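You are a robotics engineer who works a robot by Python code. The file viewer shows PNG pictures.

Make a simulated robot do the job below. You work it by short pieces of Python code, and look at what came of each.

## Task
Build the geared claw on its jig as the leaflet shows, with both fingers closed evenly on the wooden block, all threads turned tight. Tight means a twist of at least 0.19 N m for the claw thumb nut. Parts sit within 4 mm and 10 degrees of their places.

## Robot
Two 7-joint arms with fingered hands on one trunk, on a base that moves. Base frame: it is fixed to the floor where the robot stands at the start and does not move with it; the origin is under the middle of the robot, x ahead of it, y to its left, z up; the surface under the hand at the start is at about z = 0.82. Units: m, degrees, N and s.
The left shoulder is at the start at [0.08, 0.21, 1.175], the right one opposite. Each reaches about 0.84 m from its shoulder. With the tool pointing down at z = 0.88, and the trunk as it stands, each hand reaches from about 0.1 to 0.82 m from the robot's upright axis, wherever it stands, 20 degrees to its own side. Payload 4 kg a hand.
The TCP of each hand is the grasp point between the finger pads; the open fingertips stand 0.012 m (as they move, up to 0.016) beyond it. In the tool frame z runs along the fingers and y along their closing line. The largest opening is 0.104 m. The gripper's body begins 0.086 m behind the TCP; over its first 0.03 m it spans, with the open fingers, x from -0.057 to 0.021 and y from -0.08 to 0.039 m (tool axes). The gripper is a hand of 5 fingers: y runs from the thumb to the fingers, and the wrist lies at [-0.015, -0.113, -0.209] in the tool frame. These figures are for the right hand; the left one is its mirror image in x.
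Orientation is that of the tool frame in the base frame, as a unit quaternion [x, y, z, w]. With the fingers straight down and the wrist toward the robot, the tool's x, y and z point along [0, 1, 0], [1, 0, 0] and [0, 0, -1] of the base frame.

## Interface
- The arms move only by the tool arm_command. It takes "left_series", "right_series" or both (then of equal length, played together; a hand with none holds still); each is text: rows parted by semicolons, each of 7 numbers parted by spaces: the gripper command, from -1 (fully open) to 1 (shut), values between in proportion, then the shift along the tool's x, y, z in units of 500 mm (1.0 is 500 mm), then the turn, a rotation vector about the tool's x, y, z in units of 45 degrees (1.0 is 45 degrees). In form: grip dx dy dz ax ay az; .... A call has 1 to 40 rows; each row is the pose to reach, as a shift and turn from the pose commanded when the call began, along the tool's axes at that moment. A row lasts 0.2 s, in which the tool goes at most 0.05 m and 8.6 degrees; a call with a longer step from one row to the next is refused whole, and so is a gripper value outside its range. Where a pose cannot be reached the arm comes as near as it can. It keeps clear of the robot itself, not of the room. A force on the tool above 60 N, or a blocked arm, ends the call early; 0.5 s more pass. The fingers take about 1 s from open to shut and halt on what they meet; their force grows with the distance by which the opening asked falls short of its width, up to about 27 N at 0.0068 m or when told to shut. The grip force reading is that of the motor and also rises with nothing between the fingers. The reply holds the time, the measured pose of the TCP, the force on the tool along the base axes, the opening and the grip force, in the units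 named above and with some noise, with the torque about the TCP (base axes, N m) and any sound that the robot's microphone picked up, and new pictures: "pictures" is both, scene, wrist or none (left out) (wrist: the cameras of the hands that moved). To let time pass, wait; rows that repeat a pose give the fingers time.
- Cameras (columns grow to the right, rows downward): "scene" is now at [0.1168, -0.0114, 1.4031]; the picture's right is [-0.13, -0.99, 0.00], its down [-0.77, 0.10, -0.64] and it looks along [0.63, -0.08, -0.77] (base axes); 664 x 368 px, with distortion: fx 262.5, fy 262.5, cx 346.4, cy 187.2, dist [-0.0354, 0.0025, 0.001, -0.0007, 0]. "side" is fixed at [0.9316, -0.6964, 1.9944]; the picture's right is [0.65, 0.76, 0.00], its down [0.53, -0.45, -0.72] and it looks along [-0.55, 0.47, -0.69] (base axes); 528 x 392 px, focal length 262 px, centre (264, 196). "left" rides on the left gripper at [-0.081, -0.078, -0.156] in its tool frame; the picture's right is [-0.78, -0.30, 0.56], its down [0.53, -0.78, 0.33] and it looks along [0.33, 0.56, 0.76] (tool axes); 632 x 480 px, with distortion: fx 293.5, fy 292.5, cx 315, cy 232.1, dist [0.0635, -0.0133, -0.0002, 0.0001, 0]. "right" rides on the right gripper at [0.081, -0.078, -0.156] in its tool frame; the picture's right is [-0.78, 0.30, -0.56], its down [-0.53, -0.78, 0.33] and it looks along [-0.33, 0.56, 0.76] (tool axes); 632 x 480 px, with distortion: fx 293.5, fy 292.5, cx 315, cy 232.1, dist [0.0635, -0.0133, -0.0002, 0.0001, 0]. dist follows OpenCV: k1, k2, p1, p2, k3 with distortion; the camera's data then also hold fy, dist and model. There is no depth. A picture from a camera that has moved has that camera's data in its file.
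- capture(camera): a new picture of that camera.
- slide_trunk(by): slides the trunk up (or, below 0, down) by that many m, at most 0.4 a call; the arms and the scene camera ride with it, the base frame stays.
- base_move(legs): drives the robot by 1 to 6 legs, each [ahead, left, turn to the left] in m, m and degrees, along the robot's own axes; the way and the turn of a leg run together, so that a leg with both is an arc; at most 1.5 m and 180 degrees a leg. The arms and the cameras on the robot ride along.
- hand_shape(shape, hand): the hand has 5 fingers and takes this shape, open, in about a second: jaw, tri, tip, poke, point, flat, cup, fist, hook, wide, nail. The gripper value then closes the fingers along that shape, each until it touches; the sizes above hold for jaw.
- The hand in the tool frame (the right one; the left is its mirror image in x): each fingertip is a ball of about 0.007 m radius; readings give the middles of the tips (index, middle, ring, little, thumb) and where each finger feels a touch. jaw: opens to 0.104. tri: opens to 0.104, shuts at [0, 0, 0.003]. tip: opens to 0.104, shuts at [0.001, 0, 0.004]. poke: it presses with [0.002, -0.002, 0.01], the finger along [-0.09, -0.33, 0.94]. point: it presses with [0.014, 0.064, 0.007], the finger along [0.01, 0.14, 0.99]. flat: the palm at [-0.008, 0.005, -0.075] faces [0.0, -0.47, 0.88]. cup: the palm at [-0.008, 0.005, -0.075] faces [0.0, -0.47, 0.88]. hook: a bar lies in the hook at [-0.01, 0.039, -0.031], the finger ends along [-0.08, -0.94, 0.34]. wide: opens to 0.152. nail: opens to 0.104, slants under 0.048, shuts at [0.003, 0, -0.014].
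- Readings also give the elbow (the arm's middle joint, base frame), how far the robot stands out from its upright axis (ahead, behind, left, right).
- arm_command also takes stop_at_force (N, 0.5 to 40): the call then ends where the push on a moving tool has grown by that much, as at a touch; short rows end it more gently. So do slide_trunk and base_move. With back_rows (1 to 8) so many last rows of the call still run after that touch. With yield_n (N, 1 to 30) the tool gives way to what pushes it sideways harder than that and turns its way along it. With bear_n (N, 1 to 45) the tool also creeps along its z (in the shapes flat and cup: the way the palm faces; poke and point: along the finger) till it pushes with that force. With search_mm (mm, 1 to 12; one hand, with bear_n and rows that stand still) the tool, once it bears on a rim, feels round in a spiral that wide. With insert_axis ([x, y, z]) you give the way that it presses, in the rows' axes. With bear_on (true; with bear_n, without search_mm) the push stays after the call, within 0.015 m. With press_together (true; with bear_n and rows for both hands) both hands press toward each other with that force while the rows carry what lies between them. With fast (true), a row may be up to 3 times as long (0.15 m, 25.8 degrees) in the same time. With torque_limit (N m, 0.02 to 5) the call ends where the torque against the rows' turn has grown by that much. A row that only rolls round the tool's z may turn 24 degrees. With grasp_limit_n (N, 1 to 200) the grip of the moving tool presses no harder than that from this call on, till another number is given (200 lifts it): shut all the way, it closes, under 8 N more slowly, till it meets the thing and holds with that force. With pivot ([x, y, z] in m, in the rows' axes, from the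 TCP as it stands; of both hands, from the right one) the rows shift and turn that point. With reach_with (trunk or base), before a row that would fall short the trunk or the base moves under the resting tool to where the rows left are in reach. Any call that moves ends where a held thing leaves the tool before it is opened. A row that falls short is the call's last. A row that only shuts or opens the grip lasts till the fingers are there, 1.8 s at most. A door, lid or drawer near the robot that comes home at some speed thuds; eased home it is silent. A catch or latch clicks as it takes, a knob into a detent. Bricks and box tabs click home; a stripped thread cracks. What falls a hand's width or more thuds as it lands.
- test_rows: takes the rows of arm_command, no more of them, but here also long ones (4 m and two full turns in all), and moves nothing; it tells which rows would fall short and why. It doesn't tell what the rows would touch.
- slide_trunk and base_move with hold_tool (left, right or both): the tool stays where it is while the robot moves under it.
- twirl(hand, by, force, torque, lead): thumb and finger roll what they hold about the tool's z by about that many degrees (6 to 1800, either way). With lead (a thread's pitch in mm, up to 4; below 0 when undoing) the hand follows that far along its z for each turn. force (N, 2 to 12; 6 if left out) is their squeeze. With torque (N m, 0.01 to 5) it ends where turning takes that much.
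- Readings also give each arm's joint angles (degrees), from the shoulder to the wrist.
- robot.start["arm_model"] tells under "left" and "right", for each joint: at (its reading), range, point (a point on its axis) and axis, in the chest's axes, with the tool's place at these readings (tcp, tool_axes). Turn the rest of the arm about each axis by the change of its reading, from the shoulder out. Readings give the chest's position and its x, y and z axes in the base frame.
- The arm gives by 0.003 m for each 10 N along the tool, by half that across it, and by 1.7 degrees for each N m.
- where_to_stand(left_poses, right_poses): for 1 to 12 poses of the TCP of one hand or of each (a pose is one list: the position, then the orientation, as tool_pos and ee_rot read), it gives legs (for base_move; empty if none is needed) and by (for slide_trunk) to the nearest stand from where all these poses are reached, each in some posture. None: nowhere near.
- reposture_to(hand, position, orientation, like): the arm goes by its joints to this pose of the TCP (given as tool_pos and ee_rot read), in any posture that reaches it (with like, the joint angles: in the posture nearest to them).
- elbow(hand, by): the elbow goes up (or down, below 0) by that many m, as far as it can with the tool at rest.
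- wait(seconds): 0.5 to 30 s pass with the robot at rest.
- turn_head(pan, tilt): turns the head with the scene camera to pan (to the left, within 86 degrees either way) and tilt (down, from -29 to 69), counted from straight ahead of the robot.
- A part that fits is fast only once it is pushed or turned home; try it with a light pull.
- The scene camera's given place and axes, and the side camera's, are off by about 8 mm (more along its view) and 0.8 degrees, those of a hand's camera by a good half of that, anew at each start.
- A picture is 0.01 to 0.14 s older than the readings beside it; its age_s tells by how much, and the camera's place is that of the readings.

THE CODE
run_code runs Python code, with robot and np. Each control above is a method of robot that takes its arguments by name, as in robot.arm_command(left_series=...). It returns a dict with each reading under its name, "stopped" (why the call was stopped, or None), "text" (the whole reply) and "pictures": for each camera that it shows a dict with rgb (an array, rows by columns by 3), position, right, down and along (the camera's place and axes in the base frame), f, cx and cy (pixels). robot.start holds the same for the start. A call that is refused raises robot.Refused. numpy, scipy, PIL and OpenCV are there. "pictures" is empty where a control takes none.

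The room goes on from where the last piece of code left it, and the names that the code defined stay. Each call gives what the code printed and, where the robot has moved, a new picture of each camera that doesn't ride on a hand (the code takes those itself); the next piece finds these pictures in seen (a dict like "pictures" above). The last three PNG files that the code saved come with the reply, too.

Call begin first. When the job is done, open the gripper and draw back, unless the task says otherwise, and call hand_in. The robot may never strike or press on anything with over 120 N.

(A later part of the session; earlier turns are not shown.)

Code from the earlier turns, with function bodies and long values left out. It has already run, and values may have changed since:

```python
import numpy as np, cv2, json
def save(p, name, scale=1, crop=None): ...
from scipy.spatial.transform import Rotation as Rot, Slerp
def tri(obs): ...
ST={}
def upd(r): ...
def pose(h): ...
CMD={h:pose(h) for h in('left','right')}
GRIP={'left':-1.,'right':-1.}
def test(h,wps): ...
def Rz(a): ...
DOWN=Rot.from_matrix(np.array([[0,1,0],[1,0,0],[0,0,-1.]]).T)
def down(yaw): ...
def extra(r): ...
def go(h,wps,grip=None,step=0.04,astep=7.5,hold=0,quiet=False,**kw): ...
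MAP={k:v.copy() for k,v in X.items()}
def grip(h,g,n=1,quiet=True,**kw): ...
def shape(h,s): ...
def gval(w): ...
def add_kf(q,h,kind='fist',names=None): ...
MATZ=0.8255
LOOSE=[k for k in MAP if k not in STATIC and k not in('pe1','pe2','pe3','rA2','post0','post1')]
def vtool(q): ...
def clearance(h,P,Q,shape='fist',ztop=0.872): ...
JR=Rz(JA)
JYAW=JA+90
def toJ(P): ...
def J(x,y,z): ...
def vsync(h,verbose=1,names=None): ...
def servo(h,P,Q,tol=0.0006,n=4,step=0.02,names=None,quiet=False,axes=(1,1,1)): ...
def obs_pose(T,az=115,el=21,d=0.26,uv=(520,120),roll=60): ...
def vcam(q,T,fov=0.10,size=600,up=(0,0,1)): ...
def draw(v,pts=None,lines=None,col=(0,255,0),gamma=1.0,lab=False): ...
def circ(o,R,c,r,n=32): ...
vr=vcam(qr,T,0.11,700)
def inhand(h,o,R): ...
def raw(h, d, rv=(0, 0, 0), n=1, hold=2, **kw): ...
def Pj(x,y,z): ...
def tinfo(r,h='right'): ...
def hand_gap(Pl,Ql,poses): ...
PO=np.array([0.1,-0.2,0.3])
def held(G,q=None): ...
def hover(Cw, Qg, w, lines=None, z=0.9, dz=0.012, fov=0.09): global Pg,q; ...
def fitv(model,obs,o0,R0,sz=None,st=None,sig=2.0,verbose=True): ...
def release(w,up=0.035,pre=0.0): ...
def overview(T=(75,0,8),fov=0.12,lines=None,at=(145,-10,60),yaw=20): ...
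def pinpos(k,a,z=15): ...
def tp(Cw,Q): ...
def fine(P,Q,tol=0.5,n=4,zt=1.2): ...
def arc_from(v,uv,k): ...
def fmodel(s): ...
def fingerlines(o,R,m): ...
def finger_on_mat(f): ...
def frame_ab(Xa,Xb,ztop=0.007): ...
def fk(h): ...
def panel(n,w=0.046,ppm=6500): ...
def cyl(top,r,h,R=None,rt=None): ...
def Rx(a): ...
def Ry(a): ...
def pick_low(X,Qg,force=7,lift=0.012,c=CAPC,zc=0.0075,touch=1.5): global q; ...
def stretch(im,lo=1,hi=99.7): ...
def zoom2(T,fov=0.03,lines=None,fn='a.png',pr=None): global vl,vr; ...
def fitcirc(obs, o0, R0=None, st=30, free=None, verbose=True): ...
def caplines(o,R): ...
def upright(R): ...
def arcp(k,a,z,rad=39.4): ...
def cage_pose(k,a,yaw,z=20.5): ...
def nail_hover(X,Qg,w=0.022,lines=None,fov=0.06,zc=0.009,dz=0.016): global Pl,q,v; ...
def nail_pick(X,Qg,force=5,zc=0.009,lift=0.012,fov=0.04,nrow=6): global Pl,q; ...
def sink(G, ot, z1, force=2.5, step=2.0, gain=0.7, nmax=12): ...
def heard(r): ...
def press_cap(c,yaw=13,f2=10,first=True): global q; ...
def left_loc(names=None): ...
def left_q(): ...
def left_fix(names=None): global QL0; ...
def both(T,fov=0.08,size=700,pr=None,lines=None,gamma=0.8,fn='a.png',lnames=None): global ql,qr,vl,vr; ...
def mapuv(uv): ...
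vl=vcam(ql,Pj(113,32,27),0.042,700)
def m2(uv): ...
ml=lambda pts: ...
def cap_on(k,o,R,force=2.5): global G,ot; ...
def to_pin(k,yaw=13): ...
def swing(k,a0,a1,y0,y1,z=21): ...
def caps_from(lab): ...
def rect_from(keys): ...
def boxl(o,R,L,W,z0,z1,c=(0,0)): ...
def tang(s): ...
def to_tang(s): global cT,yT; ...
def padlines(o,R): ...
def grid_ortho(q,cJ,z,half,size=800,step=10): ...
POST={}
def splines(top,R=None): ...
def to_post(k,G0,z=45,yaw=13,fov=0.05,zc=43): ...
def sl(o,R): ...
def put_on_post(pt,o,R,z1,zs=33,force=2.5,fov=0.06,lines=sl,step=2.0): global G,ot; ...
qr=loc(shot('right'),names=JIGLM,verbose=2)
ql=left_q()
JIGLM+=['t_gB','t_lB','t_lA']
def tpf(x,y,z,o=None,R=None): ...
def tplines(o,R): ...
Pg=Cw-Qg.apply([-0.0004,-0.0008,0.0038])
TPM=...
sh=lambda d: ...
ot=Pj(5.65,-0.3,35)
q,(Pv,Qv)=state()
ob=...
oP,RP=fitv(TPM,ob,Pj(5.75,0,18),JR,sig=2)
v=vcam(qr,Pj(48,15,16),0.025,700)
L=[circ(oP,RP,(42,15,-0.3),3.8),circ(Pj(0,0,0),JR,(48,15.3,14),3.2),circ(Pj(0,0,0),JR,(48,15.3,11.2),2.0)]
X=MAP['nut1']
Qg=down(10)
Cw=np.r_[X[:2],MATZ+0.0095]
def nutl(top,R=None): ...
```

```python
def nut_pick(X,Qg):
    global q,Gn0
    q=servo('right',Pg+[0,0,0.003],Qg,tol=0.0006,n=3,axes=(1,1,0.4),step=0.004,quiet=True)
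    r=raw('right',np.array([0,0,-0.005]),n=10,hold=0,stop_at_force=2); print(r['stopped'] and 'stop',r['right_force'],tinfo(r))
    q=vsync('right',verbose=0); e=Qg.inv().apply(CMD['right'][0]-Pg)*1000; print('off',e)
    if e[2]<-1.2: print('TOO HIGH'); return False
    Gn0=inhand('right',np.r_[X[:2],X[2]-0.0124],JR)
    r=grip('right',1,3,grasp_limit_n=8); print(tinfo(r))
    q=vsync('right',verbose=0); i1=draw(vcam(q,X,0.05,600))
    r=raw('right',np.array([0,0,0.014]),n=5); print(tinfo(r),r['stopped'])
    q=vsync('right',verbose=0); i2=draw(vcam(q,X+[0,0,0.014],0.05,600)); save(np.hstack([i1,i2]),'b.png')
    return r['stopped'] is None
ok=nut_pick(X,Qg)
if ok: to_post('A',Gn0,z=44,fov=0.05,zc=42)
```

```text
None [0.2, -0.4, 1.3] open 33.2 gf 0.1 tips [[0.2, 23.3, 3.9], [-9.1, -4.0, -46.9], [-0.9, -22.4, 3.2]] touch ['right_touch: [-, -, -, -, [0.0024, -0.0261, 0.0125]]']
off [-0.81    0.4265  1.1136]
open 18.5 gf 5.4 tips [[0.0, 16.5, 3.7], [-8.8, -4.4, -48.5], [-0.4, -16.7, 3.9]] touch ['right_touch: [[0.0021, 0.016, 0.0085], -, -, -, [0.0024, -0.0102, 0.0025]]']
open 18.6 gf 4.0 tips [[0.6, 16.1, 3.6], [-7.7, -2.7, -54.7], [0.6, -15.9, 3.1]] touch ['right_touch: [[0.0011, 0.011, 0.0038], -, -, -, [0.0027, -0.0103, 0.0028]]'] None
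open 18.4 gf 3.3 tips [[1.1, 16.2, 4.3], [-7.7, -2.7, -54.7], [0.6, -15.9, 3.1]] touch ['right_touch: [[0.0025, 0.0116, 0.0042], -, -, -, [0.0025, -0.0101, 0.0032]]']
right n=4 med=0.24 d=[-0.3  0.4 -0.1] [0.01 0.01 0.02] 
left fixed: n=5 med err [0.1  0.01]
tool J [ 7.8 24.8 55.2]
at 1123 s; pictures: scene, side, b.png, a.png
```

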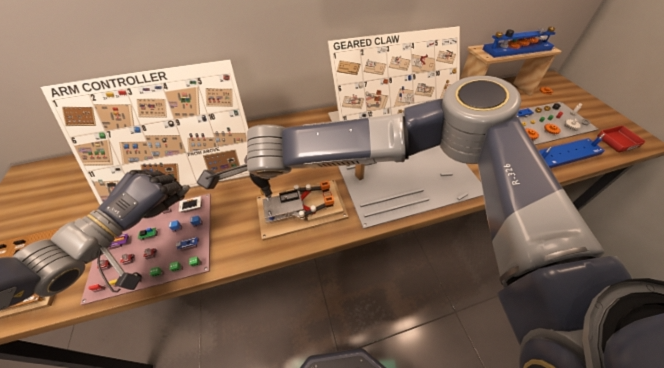

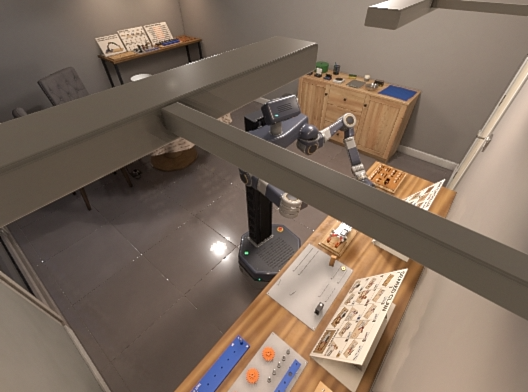

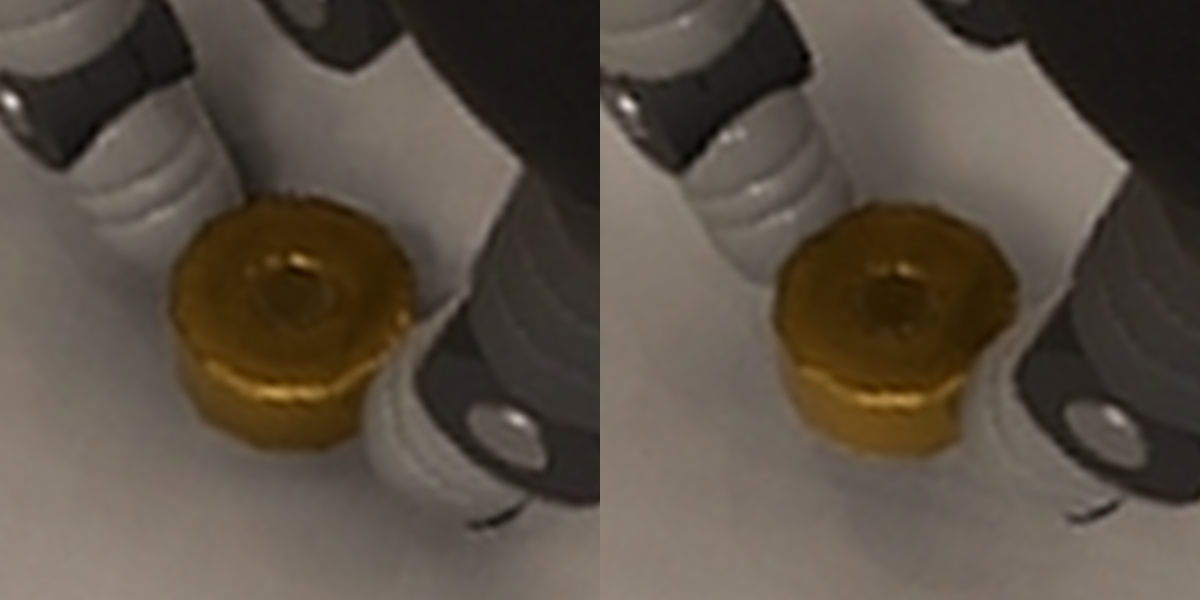

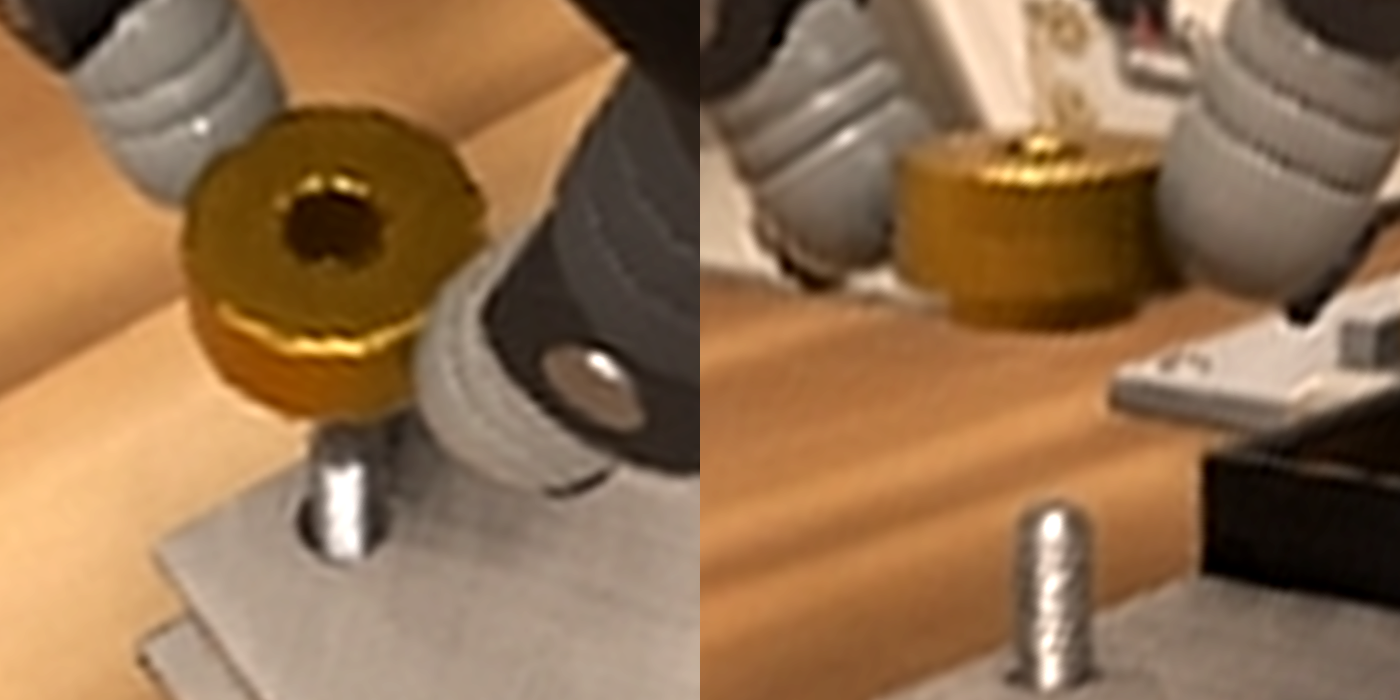

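```python
NT,NH,NB,NC_=(10.1,12),(3.4,12),(10.1,3),(7,0)
def nl(o,R): return [circ(o,R,(0,0,h_),r_) for r_,h_ in (NT,NH,NB,NC_)]
o,R=fitcirc([(vr,NT,[(183,245),(215,155),(335,103),(440,140),(487,225),(330,350),(230,325)]),(vr,NH,[(283,228),(333,188),(385,228),(333,270)]),(vr,NB,[(205,350),(260,405),(330,422),(400,408)]),
  (vl,NT,[(195,160),(340,130),(450,140),(340,180)]),(vl,NB,[(198,270),(260,293),(340,300),(430,295)]),(vl,NC_,[(250,315),(340,332),(435,318)])],held(Gn0)[0])
X_,e=tri([(vr,(347,434)),(vl,(355,507))]); print(toJ(X_)-PO,e)
zoom2(np.r_[POST['A'][:2],Pj(0,0,42)[2]],0.05,nl(o,R)+[circ(X_,JR,(0,0,-1),2.6)],fn='b.png')
ok=put_on_post(X_,o,R,18,lines=nl,step=1.5,fov=0.055)
print(tinfo(ST))
```

```text
P [ 5.6 22.9 44.4] axis lean X,Y [0.  1.2] sd [0.2 0.2 0.1] [0.9 0.8] res [3, 1, 4, 1, 3, -1, 6, 1, -3, 0, 3, -2, -1, -1, -2, 0, -1, -3, 7, 1, -7, -3, 0, -5, -5, 2]
[ 5.8198 21.6369 30.5543] [array([3. , 1.6]), array([-3.4, -0.9])]
  align [-0.2  1.3  9.4] [0. 0. 0.] 4
  align [-0.5 -0.2  1.9] [-0.1 -0.2 -0. ] 4
  align [ 0.9  0.7 -0. ] [-0.  -0.1  0.1] 4
  align [0.9 0.7 2. ] [-0.  -0.1  0.1] 4
  align [-0.3  0.9  1.3] [-0.1 -0.   0.1] 4
  align [ 1.  -0.3 -0. ] [ 0.  -0.1  0. ] 4
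  align [-0.3 -0.2  0.2] [ 0.  -0.   0.1] 4
  sink [-0.3 -0.2] 33.2 [-0.3 -0.1  0.4] []
  sink [-1.5  0.1] 31.5 [1.1 0.3 0.1] []
  sink [0.2 1.1] 30.3 [ 0.7 -0.5 -1.2] []
  sink [0.8 0.5] 28.8 [-0.7  0.9 -0.7] []
  sink [ 0.2 -0.3] 27.0 [1.  1.  0.4] []
  sink [-0.1 -0.5] 25.4 done
  sink [-0.1 -0.5] 25.4 [ 1.1 -0.7  0.2] []
  sink [-0.8  0.5] 21.4 [1.1 1.6 1.4] []
  STOP at [0.1 0.6] 20.5 stopped in row 4 (right hand): the force on the tool changed
right n=5 med=0.34 d=[ 0.7  0.3 -1.5] [ 0.05  0.01 -0.06] 
left fixed: n=5 med err [0.07 0.03]
tool J [ 8.1 24.2 31.4]
open 17.0 gf 5.7 tips [[1.4, 14.5, 3.9], [-8.5, -2.8, -56.8], [0.4, -15.6, 2.7]] touch ['right_touch: [[0.0024, 0.0112, 0.0043], -, -, -, [0.003, -0.0103, 0.0031]]']
at 1136 s; pictures: scene, side, b.png, a.png
```

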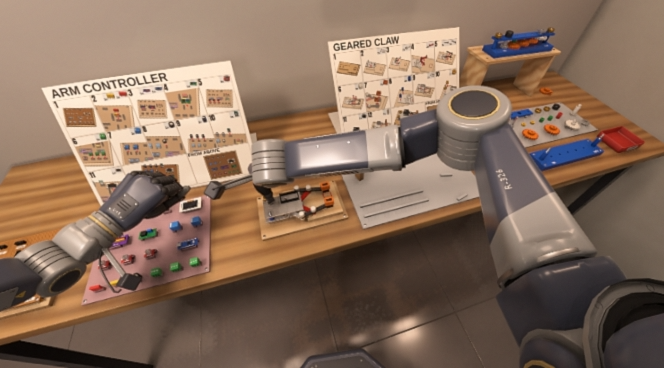

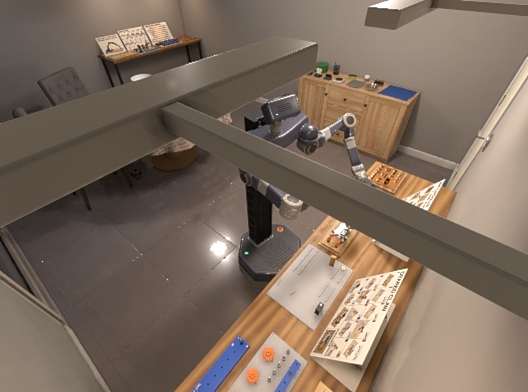

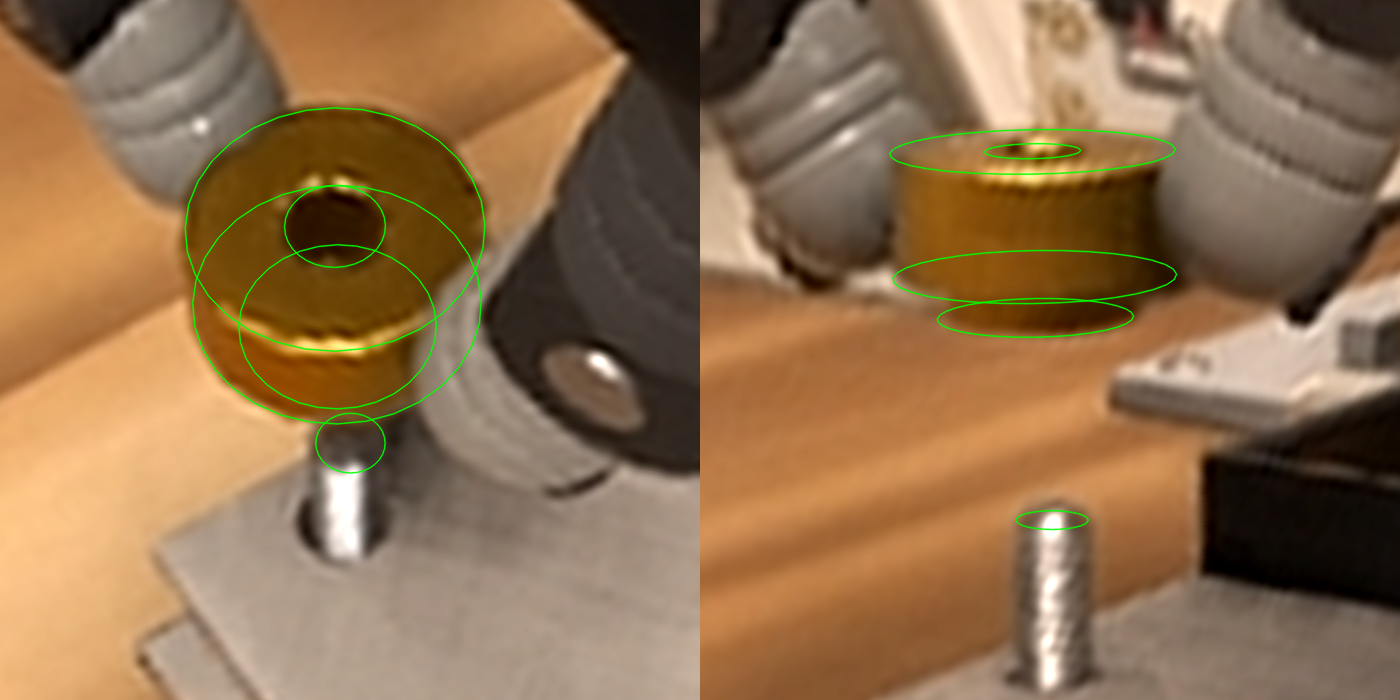

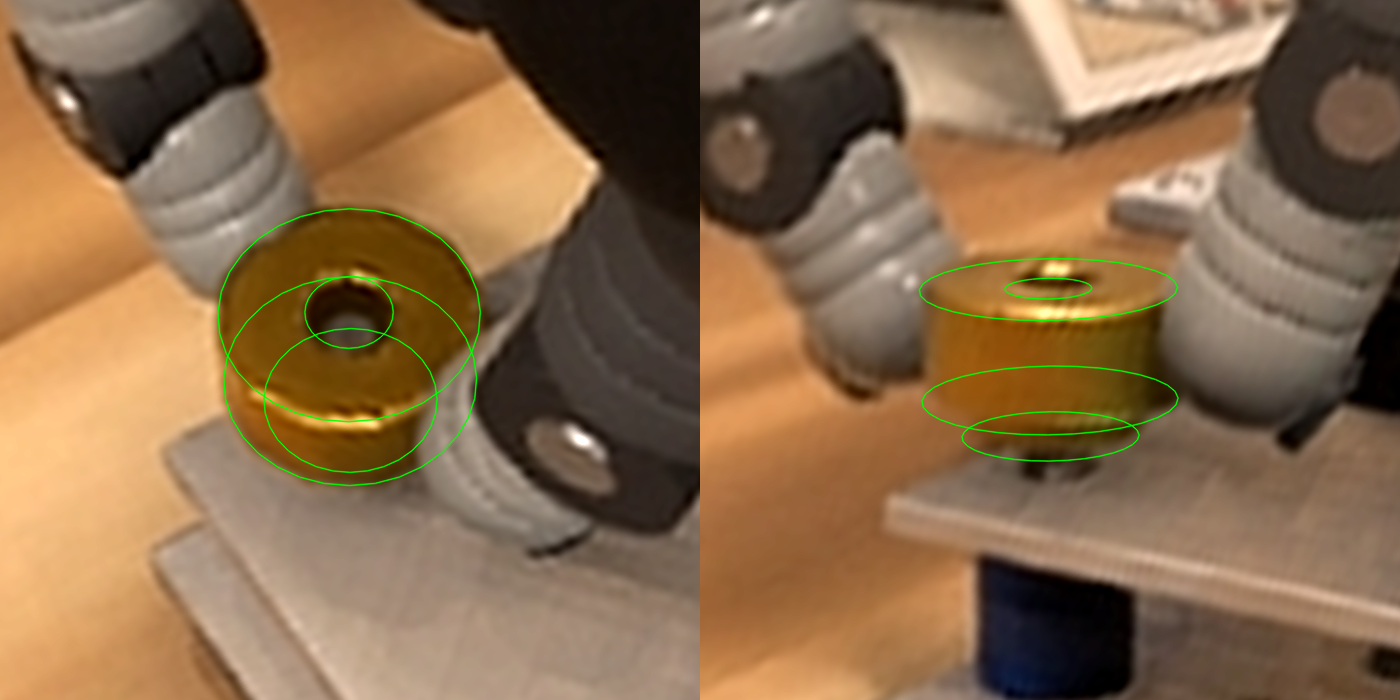

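```python
r=grip('right',gval(0.026),2,grasp_limit_n=200); print(tinfo(r))
postA=ot.copy()
def nut_pose(post,z=31.3,yaw=13):
    Q=down(JYAW+yaw); return np.r_[post[:2],Pj(0,0,z)[2]]-Q.apply([0.0003,-0.0005,0]),Q
P,Q=nut_pose(postA)
q=fine(P,Q,tol=0.6,n=5,zt=0.7)
r=upd(robot.twirl(hand='right',by=360,force=6,torque=0.1)); print(extra(r),tinfo(r),r['right_force'])
both(postA,0.05); CMD['right']=vtool(qr); zoom2(np.r_[postA[:2],Pj(0,0,25)[2]],0.055,nl(np.r_[postA[:2],Pj(0,0,17.7)[2]],JR))
```

```text
open 27.0 gf 0.0 tips [[-1.1, 19.7, 4.7], [-9.0, -2.9, -49.6], [0.0, -19.5, 3.3]] touch []
  fine [-0.1  0.4  0.1] 4
['fingers rolled: 362.0', 'strokes: 9'] open 25.3 gf 0.1 tips [[4.0, 19.3, 4.1], [-8.0, -1.8, -50.5], [-4.9, -18.9, 3.3]] touch [] [-0.3, -0.5, -0.3]
right n=4 med=0.28 d=[ 1.1  0.7 -1. ] [ 0.01 -0.    0.02] 
left fixed: n=4 med err [-0.01  0.03]
tool J [ 6.6 21.9 32.3]
at 1162 s; pictures: scene, side, a.png
```

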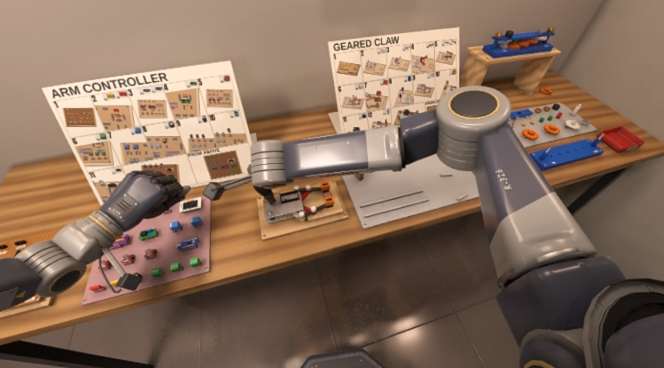

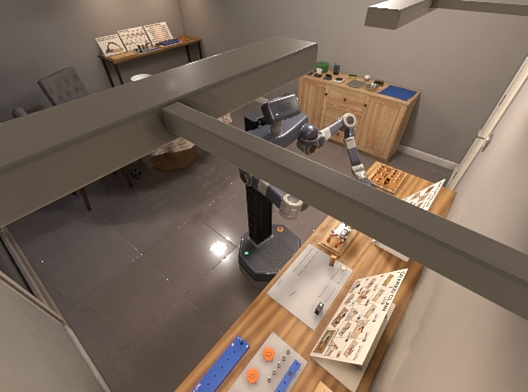

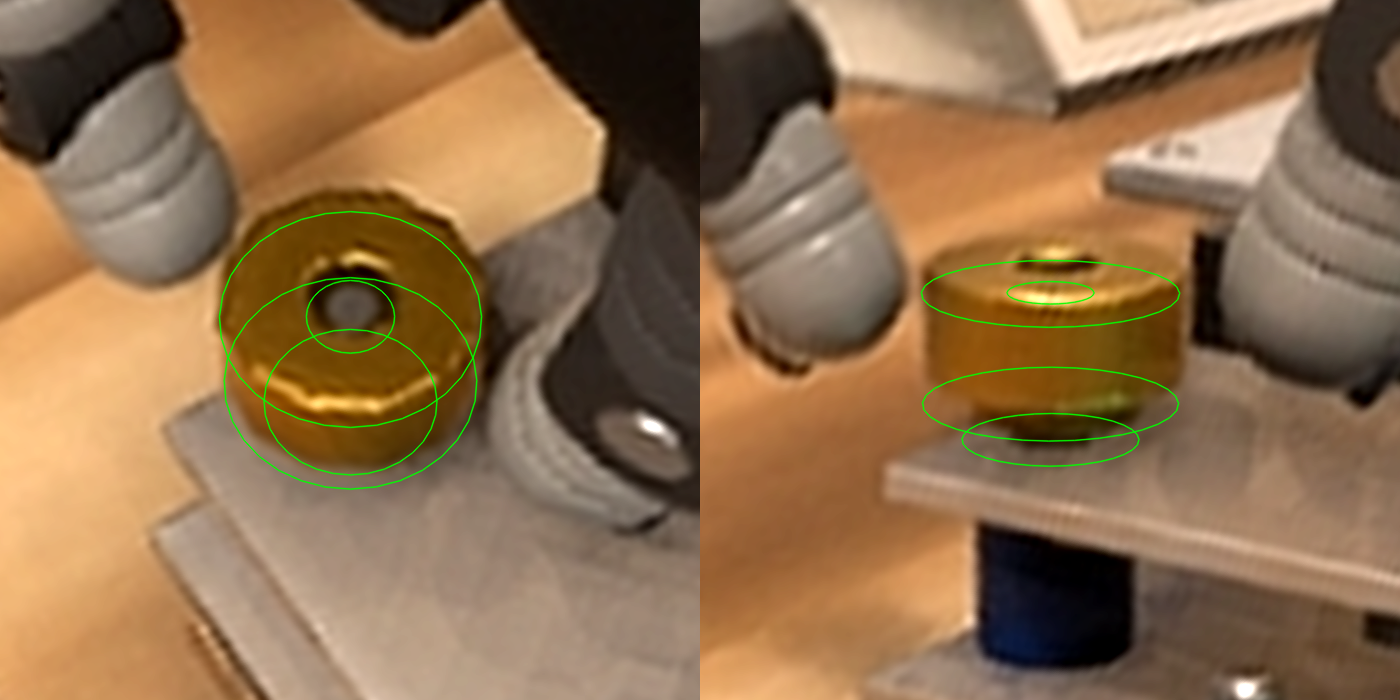

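```python
ims=[]
for i in range(3):
    r=upd(robot.twirl(hand='right',by=450,force=6,torque=0.1)); print(extra(r),r['right_force'],r['right_ft_torque'])
    both(postA,0.05); CMD['right']=vtool(qr)
    v=vcam(ql,np.r_[postA[:2],Pj(0,0,23)[2]],0.04,460); ims.append(draw(v,None,nl(np.r_[postA[:2],Pj(0,0,17.7)[2]],JR)[::3],gamma=0.8))
    if len(extra(r))>2 or r['stopped']: break
save(np.hstack(ims),'a.png'); print(r['text'][-600:])
```

```text
['fingers rolled: 453.0', 'strokes: 11'] [-1.3, 0.1, 1.1] [0.0, -0.02, -0.01]
right n=5 med=0.23 d=[ 1.1  0.8 -1. ] [ 0.01 -0.01 -0.01] 
left fixed: n=4 med err [0.03 0.05]
tool J [ 6.5 21.9 31.8]
['fingers rolled: 242.0', 'strokes: 6', 'stopped: the twist at the wrist rose to the torque asked for'] [-0.6, 0.6, 0.0] [0.04, 0.0, -0.01]
right n=4 med=0.31 d=[-0.4 -0.6 -0.6] [-0.01  0.02  0.04] 
left fixed: n=3 med err [-1.07  0.02]
tool J [ 7.7 25.  36.3]
 0.0041], [-0.0082, -0.004, -0.0472], [-0.025, -0.0071, -0.0551], [-0.0369, -0.0084, -0.0626], [0.0, -0.0269, 0.003]]
right_joint angles: [-0.1, 86.8, -102.5, 77.5, 53.9, -58.4, 68.7]
right_elbow: [0.3792, -0.0803, 1.1533]
trunk travel left (down, up): [-0.533, 0.307]
robot x, y, heading: [0.0006, 0.1465, -0.4]
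stands out: [0.572, 0.27, 0.567, 0.29]
chest position: [0.0034, 0.1459, 1.1677]
chest axes: [[1.0, 0.0013, -0.0025], [-0.0013, 1.0, -0.0014], [0.0025, 0.0014, 1.0]]
head pan, tilt: [-7.5, 50.4]
fingers rolled: 242.0
strokes: 6
stopped: the twist at the wrist rose to the torque asked for
at 1211 s; pictures: scene, side, a.png
```

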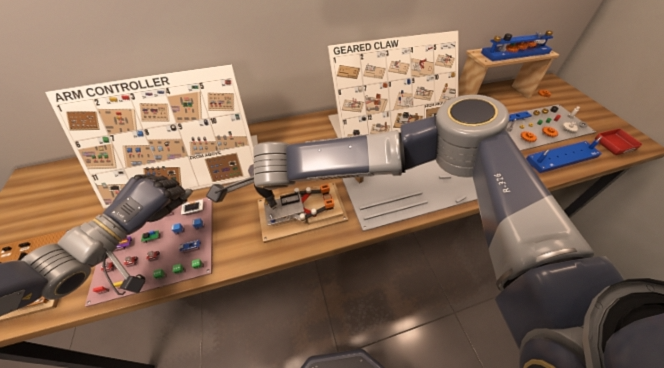

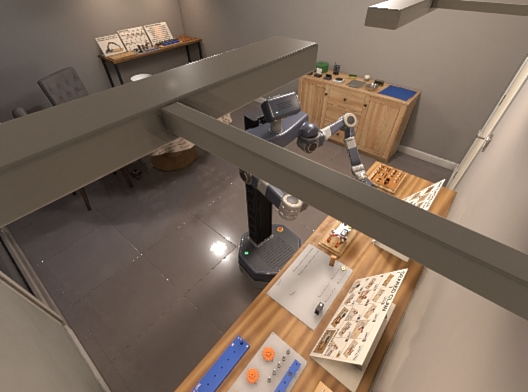

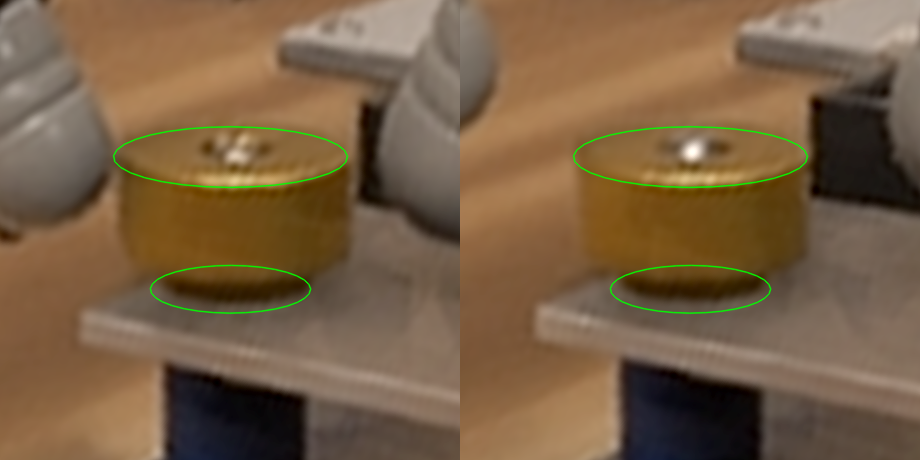

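```python
print(tinfo(ST))
r=grip('right',gval(0.027),2)
P,Q=nut_pose(postA,z=30.8)
q=fine(P,Q,tol=0.6,n=6,zt=0.5); print(tinfo(ST))
r=upd(robot.twirl(hand='right',by=180,force=10,torque=0.25)); print(extra(r),r['right_force'],r['right_ft_torque'],tinfo(r))
left_fix()
both(postA,0.05); CMD['right']=vtool(qr); zoom2(np.r_[postA[:2],Pj(0,0,22)[2]],0.07,nl(np.r_[postA[:2],Pj(0,0,17.7)[2]],JR)[::3])
```

```text
open 36.5 gf 0.1 tips [[-0.6, 26.1, 4.1], [-8.2, -4.0, -47.2], [0.0, -26.9, 3.0]] touch []
  fine [ 0.2 -0.5  0.5] 4
open 27.4 gf 0.1 tips [[0.0, 20.2, 4.4], [-8.2, -4.0, -47.2], [0.6, -22.0, 2.6]] touch []
['fingers rolled: 54.0', 'strokes: 2', 'stopped: it turns too hard, or the strokes slip, at about 0.14 N m'] [0.3, 0.3, 0.0] [0.0, 0.02, 0.01] open 36.5 gf 0.0 tips [[-0.5, 25.7, 3.7], [-7.8, -4.6, -46.4], [-0.1, -26.8, 3.1]] touch []
left n=4 med=0.13 d=[ 0.1 -1.1  0.3] [-0.    0.01  0.05] {'jFL': 0.1, 'mFL': 0.2, 'L7': 0.2, 'L12': 0.1}
right n=4 med=0.13 d=[ 0.2  0.9 -0.4] [0.01 0.   0.03] 
left fixed: n=3 med err [0.08 0.03]
tool J [ 5.5 26.9 38.6]
at 1262 s; pictures: scene, side, a.png
```

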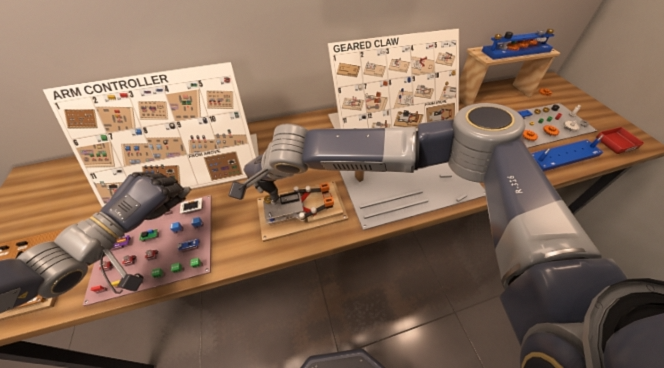

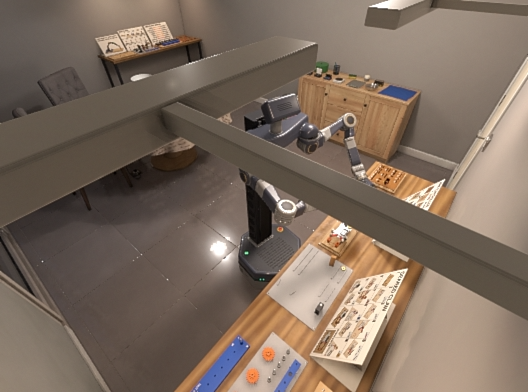

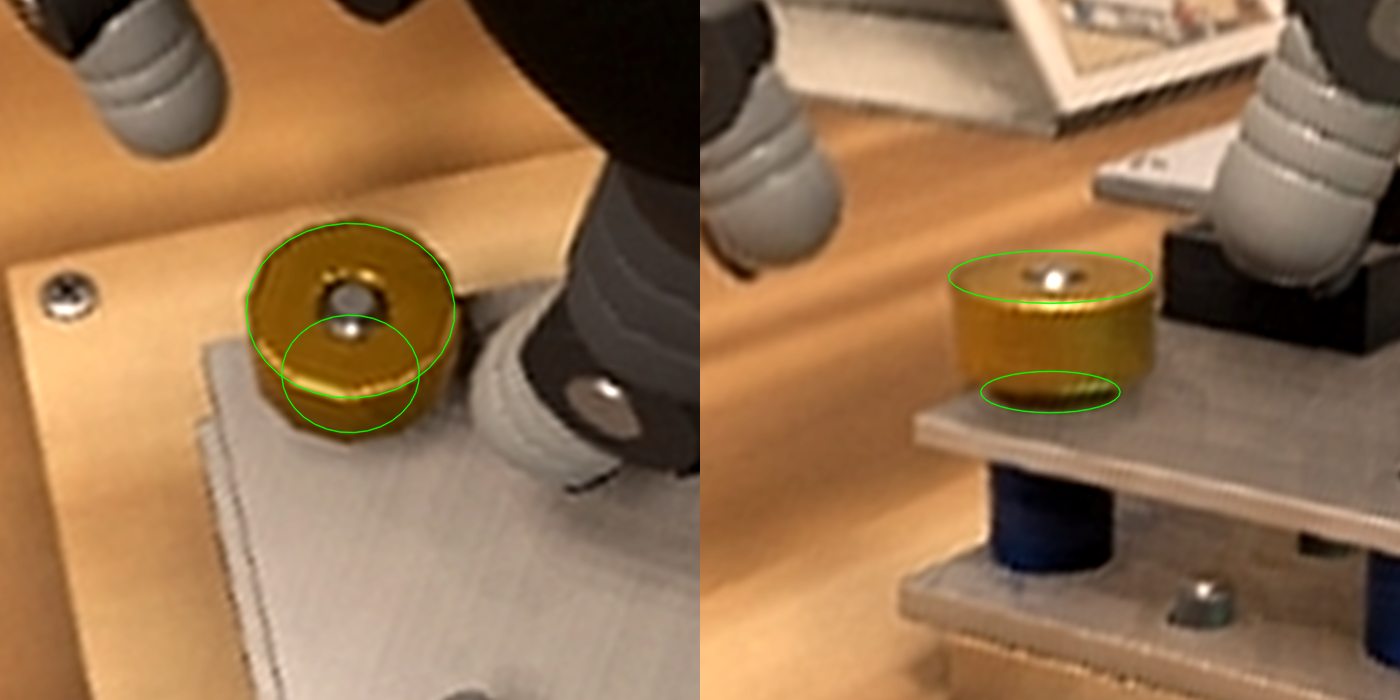

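```python
P0,Q0=CMD['right']; print((Q0*DOWN.inv()).as_euler('ZYX',degrees=True))
go('right',[(P0+[0,0,0.03],Q0)],hold=1,quiet=True,step=0.01)
shape('right','tri'); r=grip('right',gval(0.028),2)
TN=np.array([-0.0003,0.0008,0])
def tri_nut_pose(post,z,yaw):
    Q=down(JYAW+yaw); return np.r_[post[:2],Pj(0,0,z)[2]]-Q.apply(TN),Q
postA=Pj(6.0,21.7,30.3)
P,Q=tri_nut_pose(postA,45,20)
go('right',[(P+[0,0,0.015],Q),(P,Q)],hold=2,quiet=True,step=0.01,astep=5)
q=fine(P,Q,tol=0.8,n=3)
P,Q=tri_nut_pose(postA,33,20); q=fine(P,Q,tol=0.6,n=4)
r=raw('right',np.array([0,0,-0.005]),n=10,hold=0,stop_at_force=2); print(r['stopped'] and 'stop',tinfo(r))
q=vsync('right',names=JIGLM); print(toJ(CMD['right'][0]+Q.apply(TN))-PO)
r=grip('right',1,3,grasp_limit_n=22); print(tinfo(r),r['right_mean force'],r['right_ft_torque'])
both(postA,0.05); CMD['right']=vtool(qr); zoom2(np.r_[postA[:2],Pj(0,0,24)[2]],0.06)
```

```text
[42.413  -0.6593  0.3692]
  fine [-0.4 -0.6  0.3] 1
  fine [ 0.6 -0.1  0.4] 2
None open 28.7 gf 0.1 tips [[9.3, 21.0, 4.1], [-8.6, 21.6, 3.8], [0.3, -21.7, 3.4]] touch []
right n=4 med=0.25 d=[ 0.   1.8 -0.9] [0.02 0.01 0.03] 
[ 7.0381 21.9146 28.4079]
open 15.0 gf 15.6 tips [[9.1, 15.2, 4.4], [-8.6, 15.3, 2.5], [1.0, -11.8, 2.3]] touch ['right_touch: [[0.0057, 0.0108, 0.004], [-0.0065, 0.0115, 0.0033], -, -, [0.0003, -0.0068, 0.0023]]'] [0.51, 0.58, 0.14] [0.03, -0.02, -0.01]
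right n=4 med=0.29 d=[-0.1  1.8 -1. ] [0.02 0.01 0.03] 
left fixed: n=3 med err [ 0.   -0.19]
tool J [ 6.7 20.7 28.5]
at 1274 s; pictures: scene, side, a.png
```

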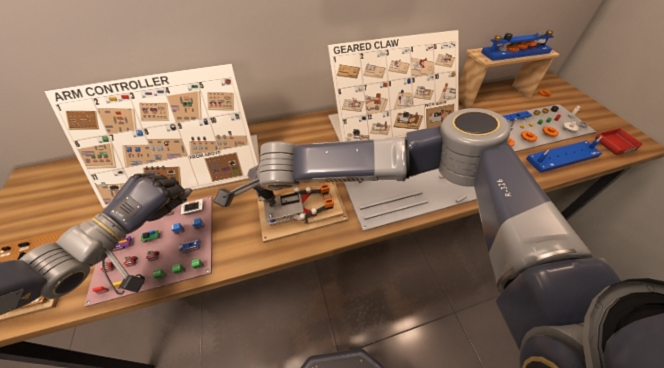

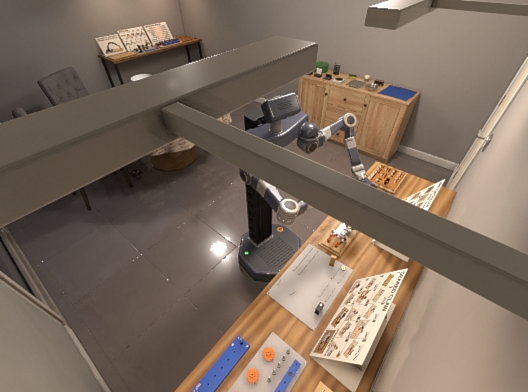

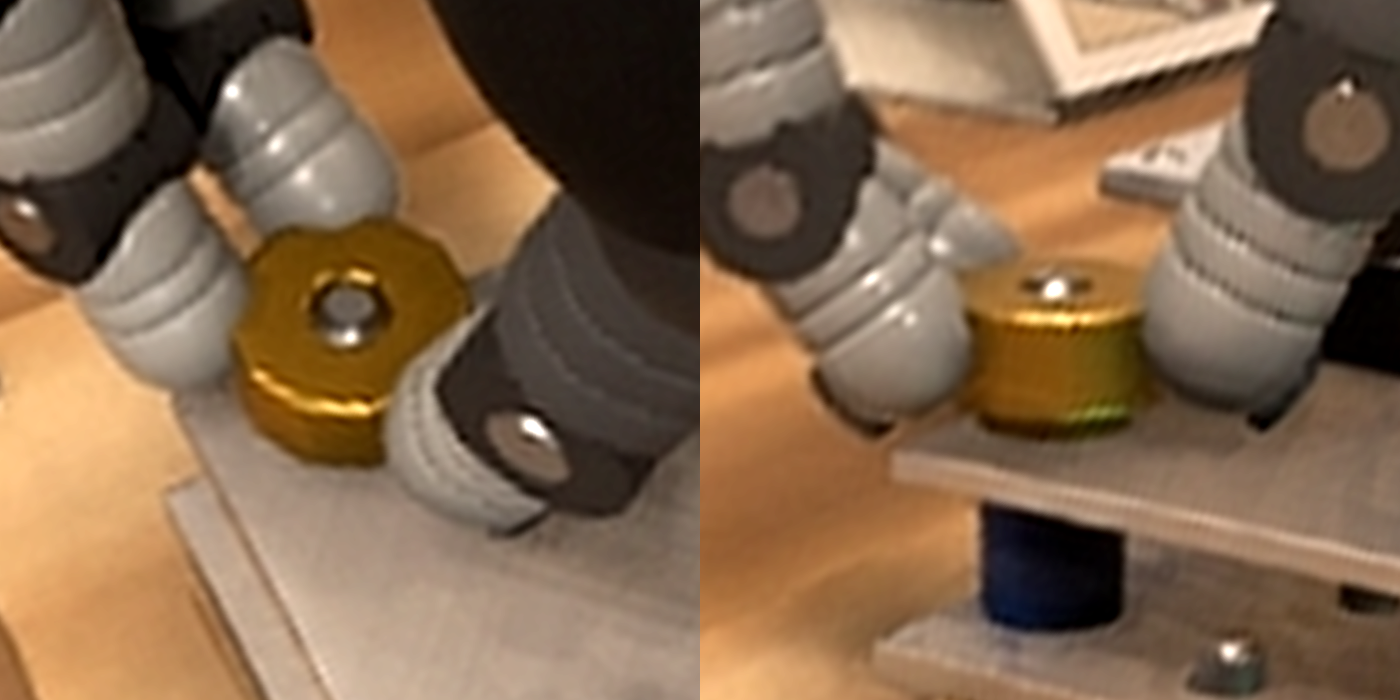

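```python
def zt(n=4):
    T=[];F=[]
    for i in range(n):
        r=upd(robot.arm_command(right_series='%.4f 0 0 0 0 0 0'%GRIP['right'])); T.append(r['right_ft_torque']); F.append(r['right_force'])
    return np.mean(T,0),np.mean(F,0),r
def turn(deg,post,tl=None,per=1.5,hold=1):
    P0,Q0=CMD['right']; c=np.r_[post[:2],P0[2]]; n=max(1,int(np.ceil(abs(deg)/per)))
    w=[(c+Rz(-deg*i/n).apply(P0-c),Rz(-deg*i/n)*Q0) for i in range(1,n+1)]
    kw=dict(torque_limit=tl) if tl else {}
    r=go('right',w,hold=hold,quiet=True,**kw); return r
def axis_torque(T,F,post):
    P0=pose('right')[0]; d=P0-post; return T[2]+d[0]*F[1]-d[1]*F[0]
T0,F0,r=zt(); print('zero',T0,F0,tinfo(r))
for i in range(8):
    r=turn(4,postA,tl=0.25); ex=[e for e in extra(r) if 'joints' not in e]
    T,F,r=zt(3); tz=axis_torque(T,F,postA); print(i,'yaw',round((pose('right')[1]*DOWN.inv()).as_euler('ZYX',degrees=True)[0]-JYAW,1),'Tz',round(tz,3),np.round(F,1),ex,tinfo(r)[:95])
    if abs(tz)>0.225 or ex: break
both(postA,0.05); zoom2(np.r_[postA[:2],Pj(0,0,24)[2]],0.06)
```

```text
zero [ 0.005  -0.0025 -0.035 ] [0.425 0.625 0.15 ] open 15.1 gf 15.8 tips [[9.1, 15.2, 4.4], [-8.6, 15.3, 2.5], [1.0, -11.8, 2.3]] touch ['right_touch: [[0.0057, 0.0113, 0.0039], [-0.0063, 0.0104, 0.0033], -, -, [-0.0015, -0.0067, 0.0018]]']
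0 yaw 16.2 Tz -0.052 [-1.2  0.6  0. ] [] open 14.4 gf 22.2 tips [[9.3, 12.7, 4.4], [-8.7, 14.2, 2.4], [0.7, -12.1, 1.9]] touch ['right_t
1 yaw 12.3 Tz -0.008 [-0.1  1.8 -0.2] [] open 14.8 gf 15.8 tips [[9.3, 12.7, 4.4], [-8.7, 14.7, 3.2], [-1.4, -11.9, 2.3]] touch ['right_
2 yaw 8.3 Tz 0.04 [-1.1  0.6  0.2] [] open 13.8 gf 22.2 tips [[9.3, 12.7, 4.4], [-9.6, 14.1, 3.5], [-0.7, -11.2, 2.7]] touch ['right_
3 yaw 4.3 Tz 0.123 [-1.7  2.3 -0.1] [] open 13.9 gf 22.6 tips [[8.6, 13.0, 2.0], [-9.6, 14.1, 3.5], [-0.7, -11.2, 2.7]] touch ['right_
4 yaw 0.5 Tz 0.136 [ 0.3  0.4 -0.1] [] open 13.4 gf 22.0 tips [[9.4, 12.5, 4.7], [-9.3, 13.7, 3.5], [0.2, -11.8, 1.9]] touch ['right_t
5 yaw -3.4 Tz 0.182 [1.4 1.2 0.3] [] open 14.5 gf 22.0 tips [[9.3, 12.7, 2.8], [-9.8, 14.2, 3.4], [0.9, -11.7, 2.4]] touch ['right_t
6 yaw -7.4 Tz 0.159 [0.8 0.5 0.2] [] open 14.1 gf 22.2 tips [[9.3, 12.7, 2.8], [-8.1, 14.3, 2.5], [0.9, -11.7, 2.4]] touch ['right_t
7 yaw -11.5 Tz 0.203 [ 1.3  2.6 -0.2] [] open 14.1 gf 21.8 tips [[9.3, 12.7, 2.8], [-8.1, 14.3, 2.5], [0.0, -12.0, 2.0]] touch ['right_t
right n=14 med=0.16 d=[ 0.7 -0.4 -0.9] [ 0.13 -0.01  0.02] 
left fixed: n=6 med err [ 0.07 -0.37]
tool J [ 5.6 20.9 28.6]
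at 1291 s; pictures: scene, side, a.png
```

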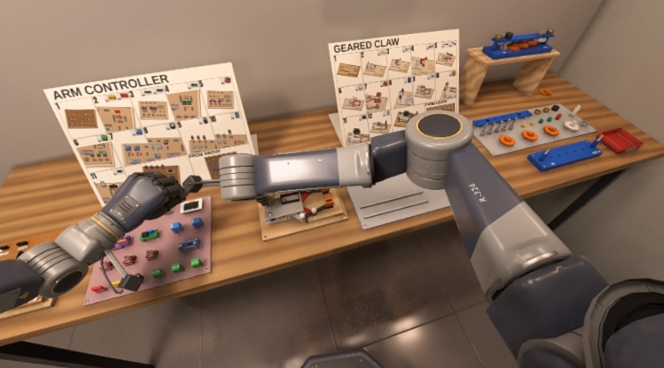

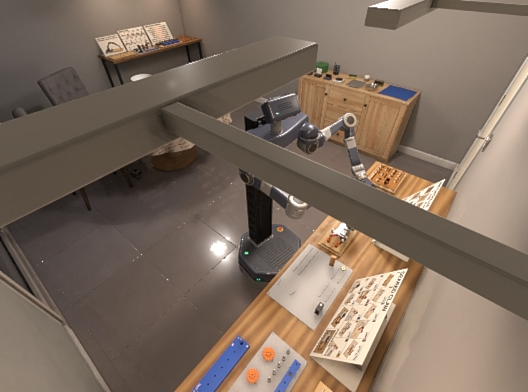

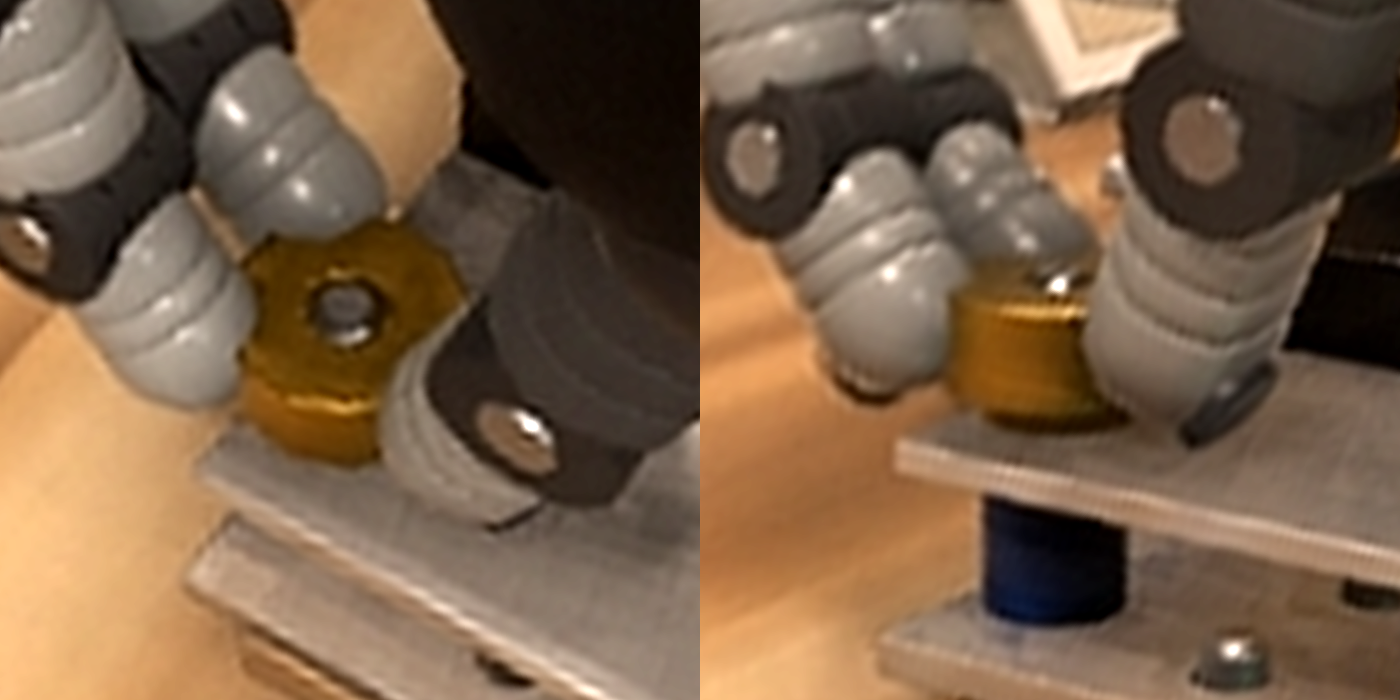

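```python
Pr,Qr=pose('right'); fut=[(Pr,Rz(-a)*Qr) for a in(0,10,20,30)]
print('gap',hand_gap(*pose('left'),fut[:1]),hand_gap(*pose('left'),fut))
for az,el,d in [(132,15,0.33),(135,14,0.33),(138,14,0.34),(130,14,0.32)]:
    Pl,Ql=obs_pose(J(6,0,25),az=az,el=el,d=d); print(az,el,d,round(hand_gap(Pl,Ql,fut),3),round(clearance('left',Pl,Ql,ztop=0.858),3),test('left',[(Pl,Ql)])[:100].replace('\n',' '))
```

```text
gap 0.03641171772714237 0.014058937966883338
132 15 0.33 0.04 0.055 every row is in reach left fingertips at the last pose, as now bent (base frame): [[0.426, 0.49, 0.9
135 14 0.33 0.042 0.049 every row is in reach left fingertips at the last pose, as now bent (base frame): [[0.413, 0.487, 0.
138 14 0.34 0.048 0.052 every row is in reach left fingertips at the last pose, as now bent (base frame): [[0.394, 0.489, 0.
130 14 0.32 0.038 0.047 every row is in reach left fingertips at the last pose, as now bent (base frame): [[0.439, 0.486, 0.
at 1291 s; pictures: scene, side
```

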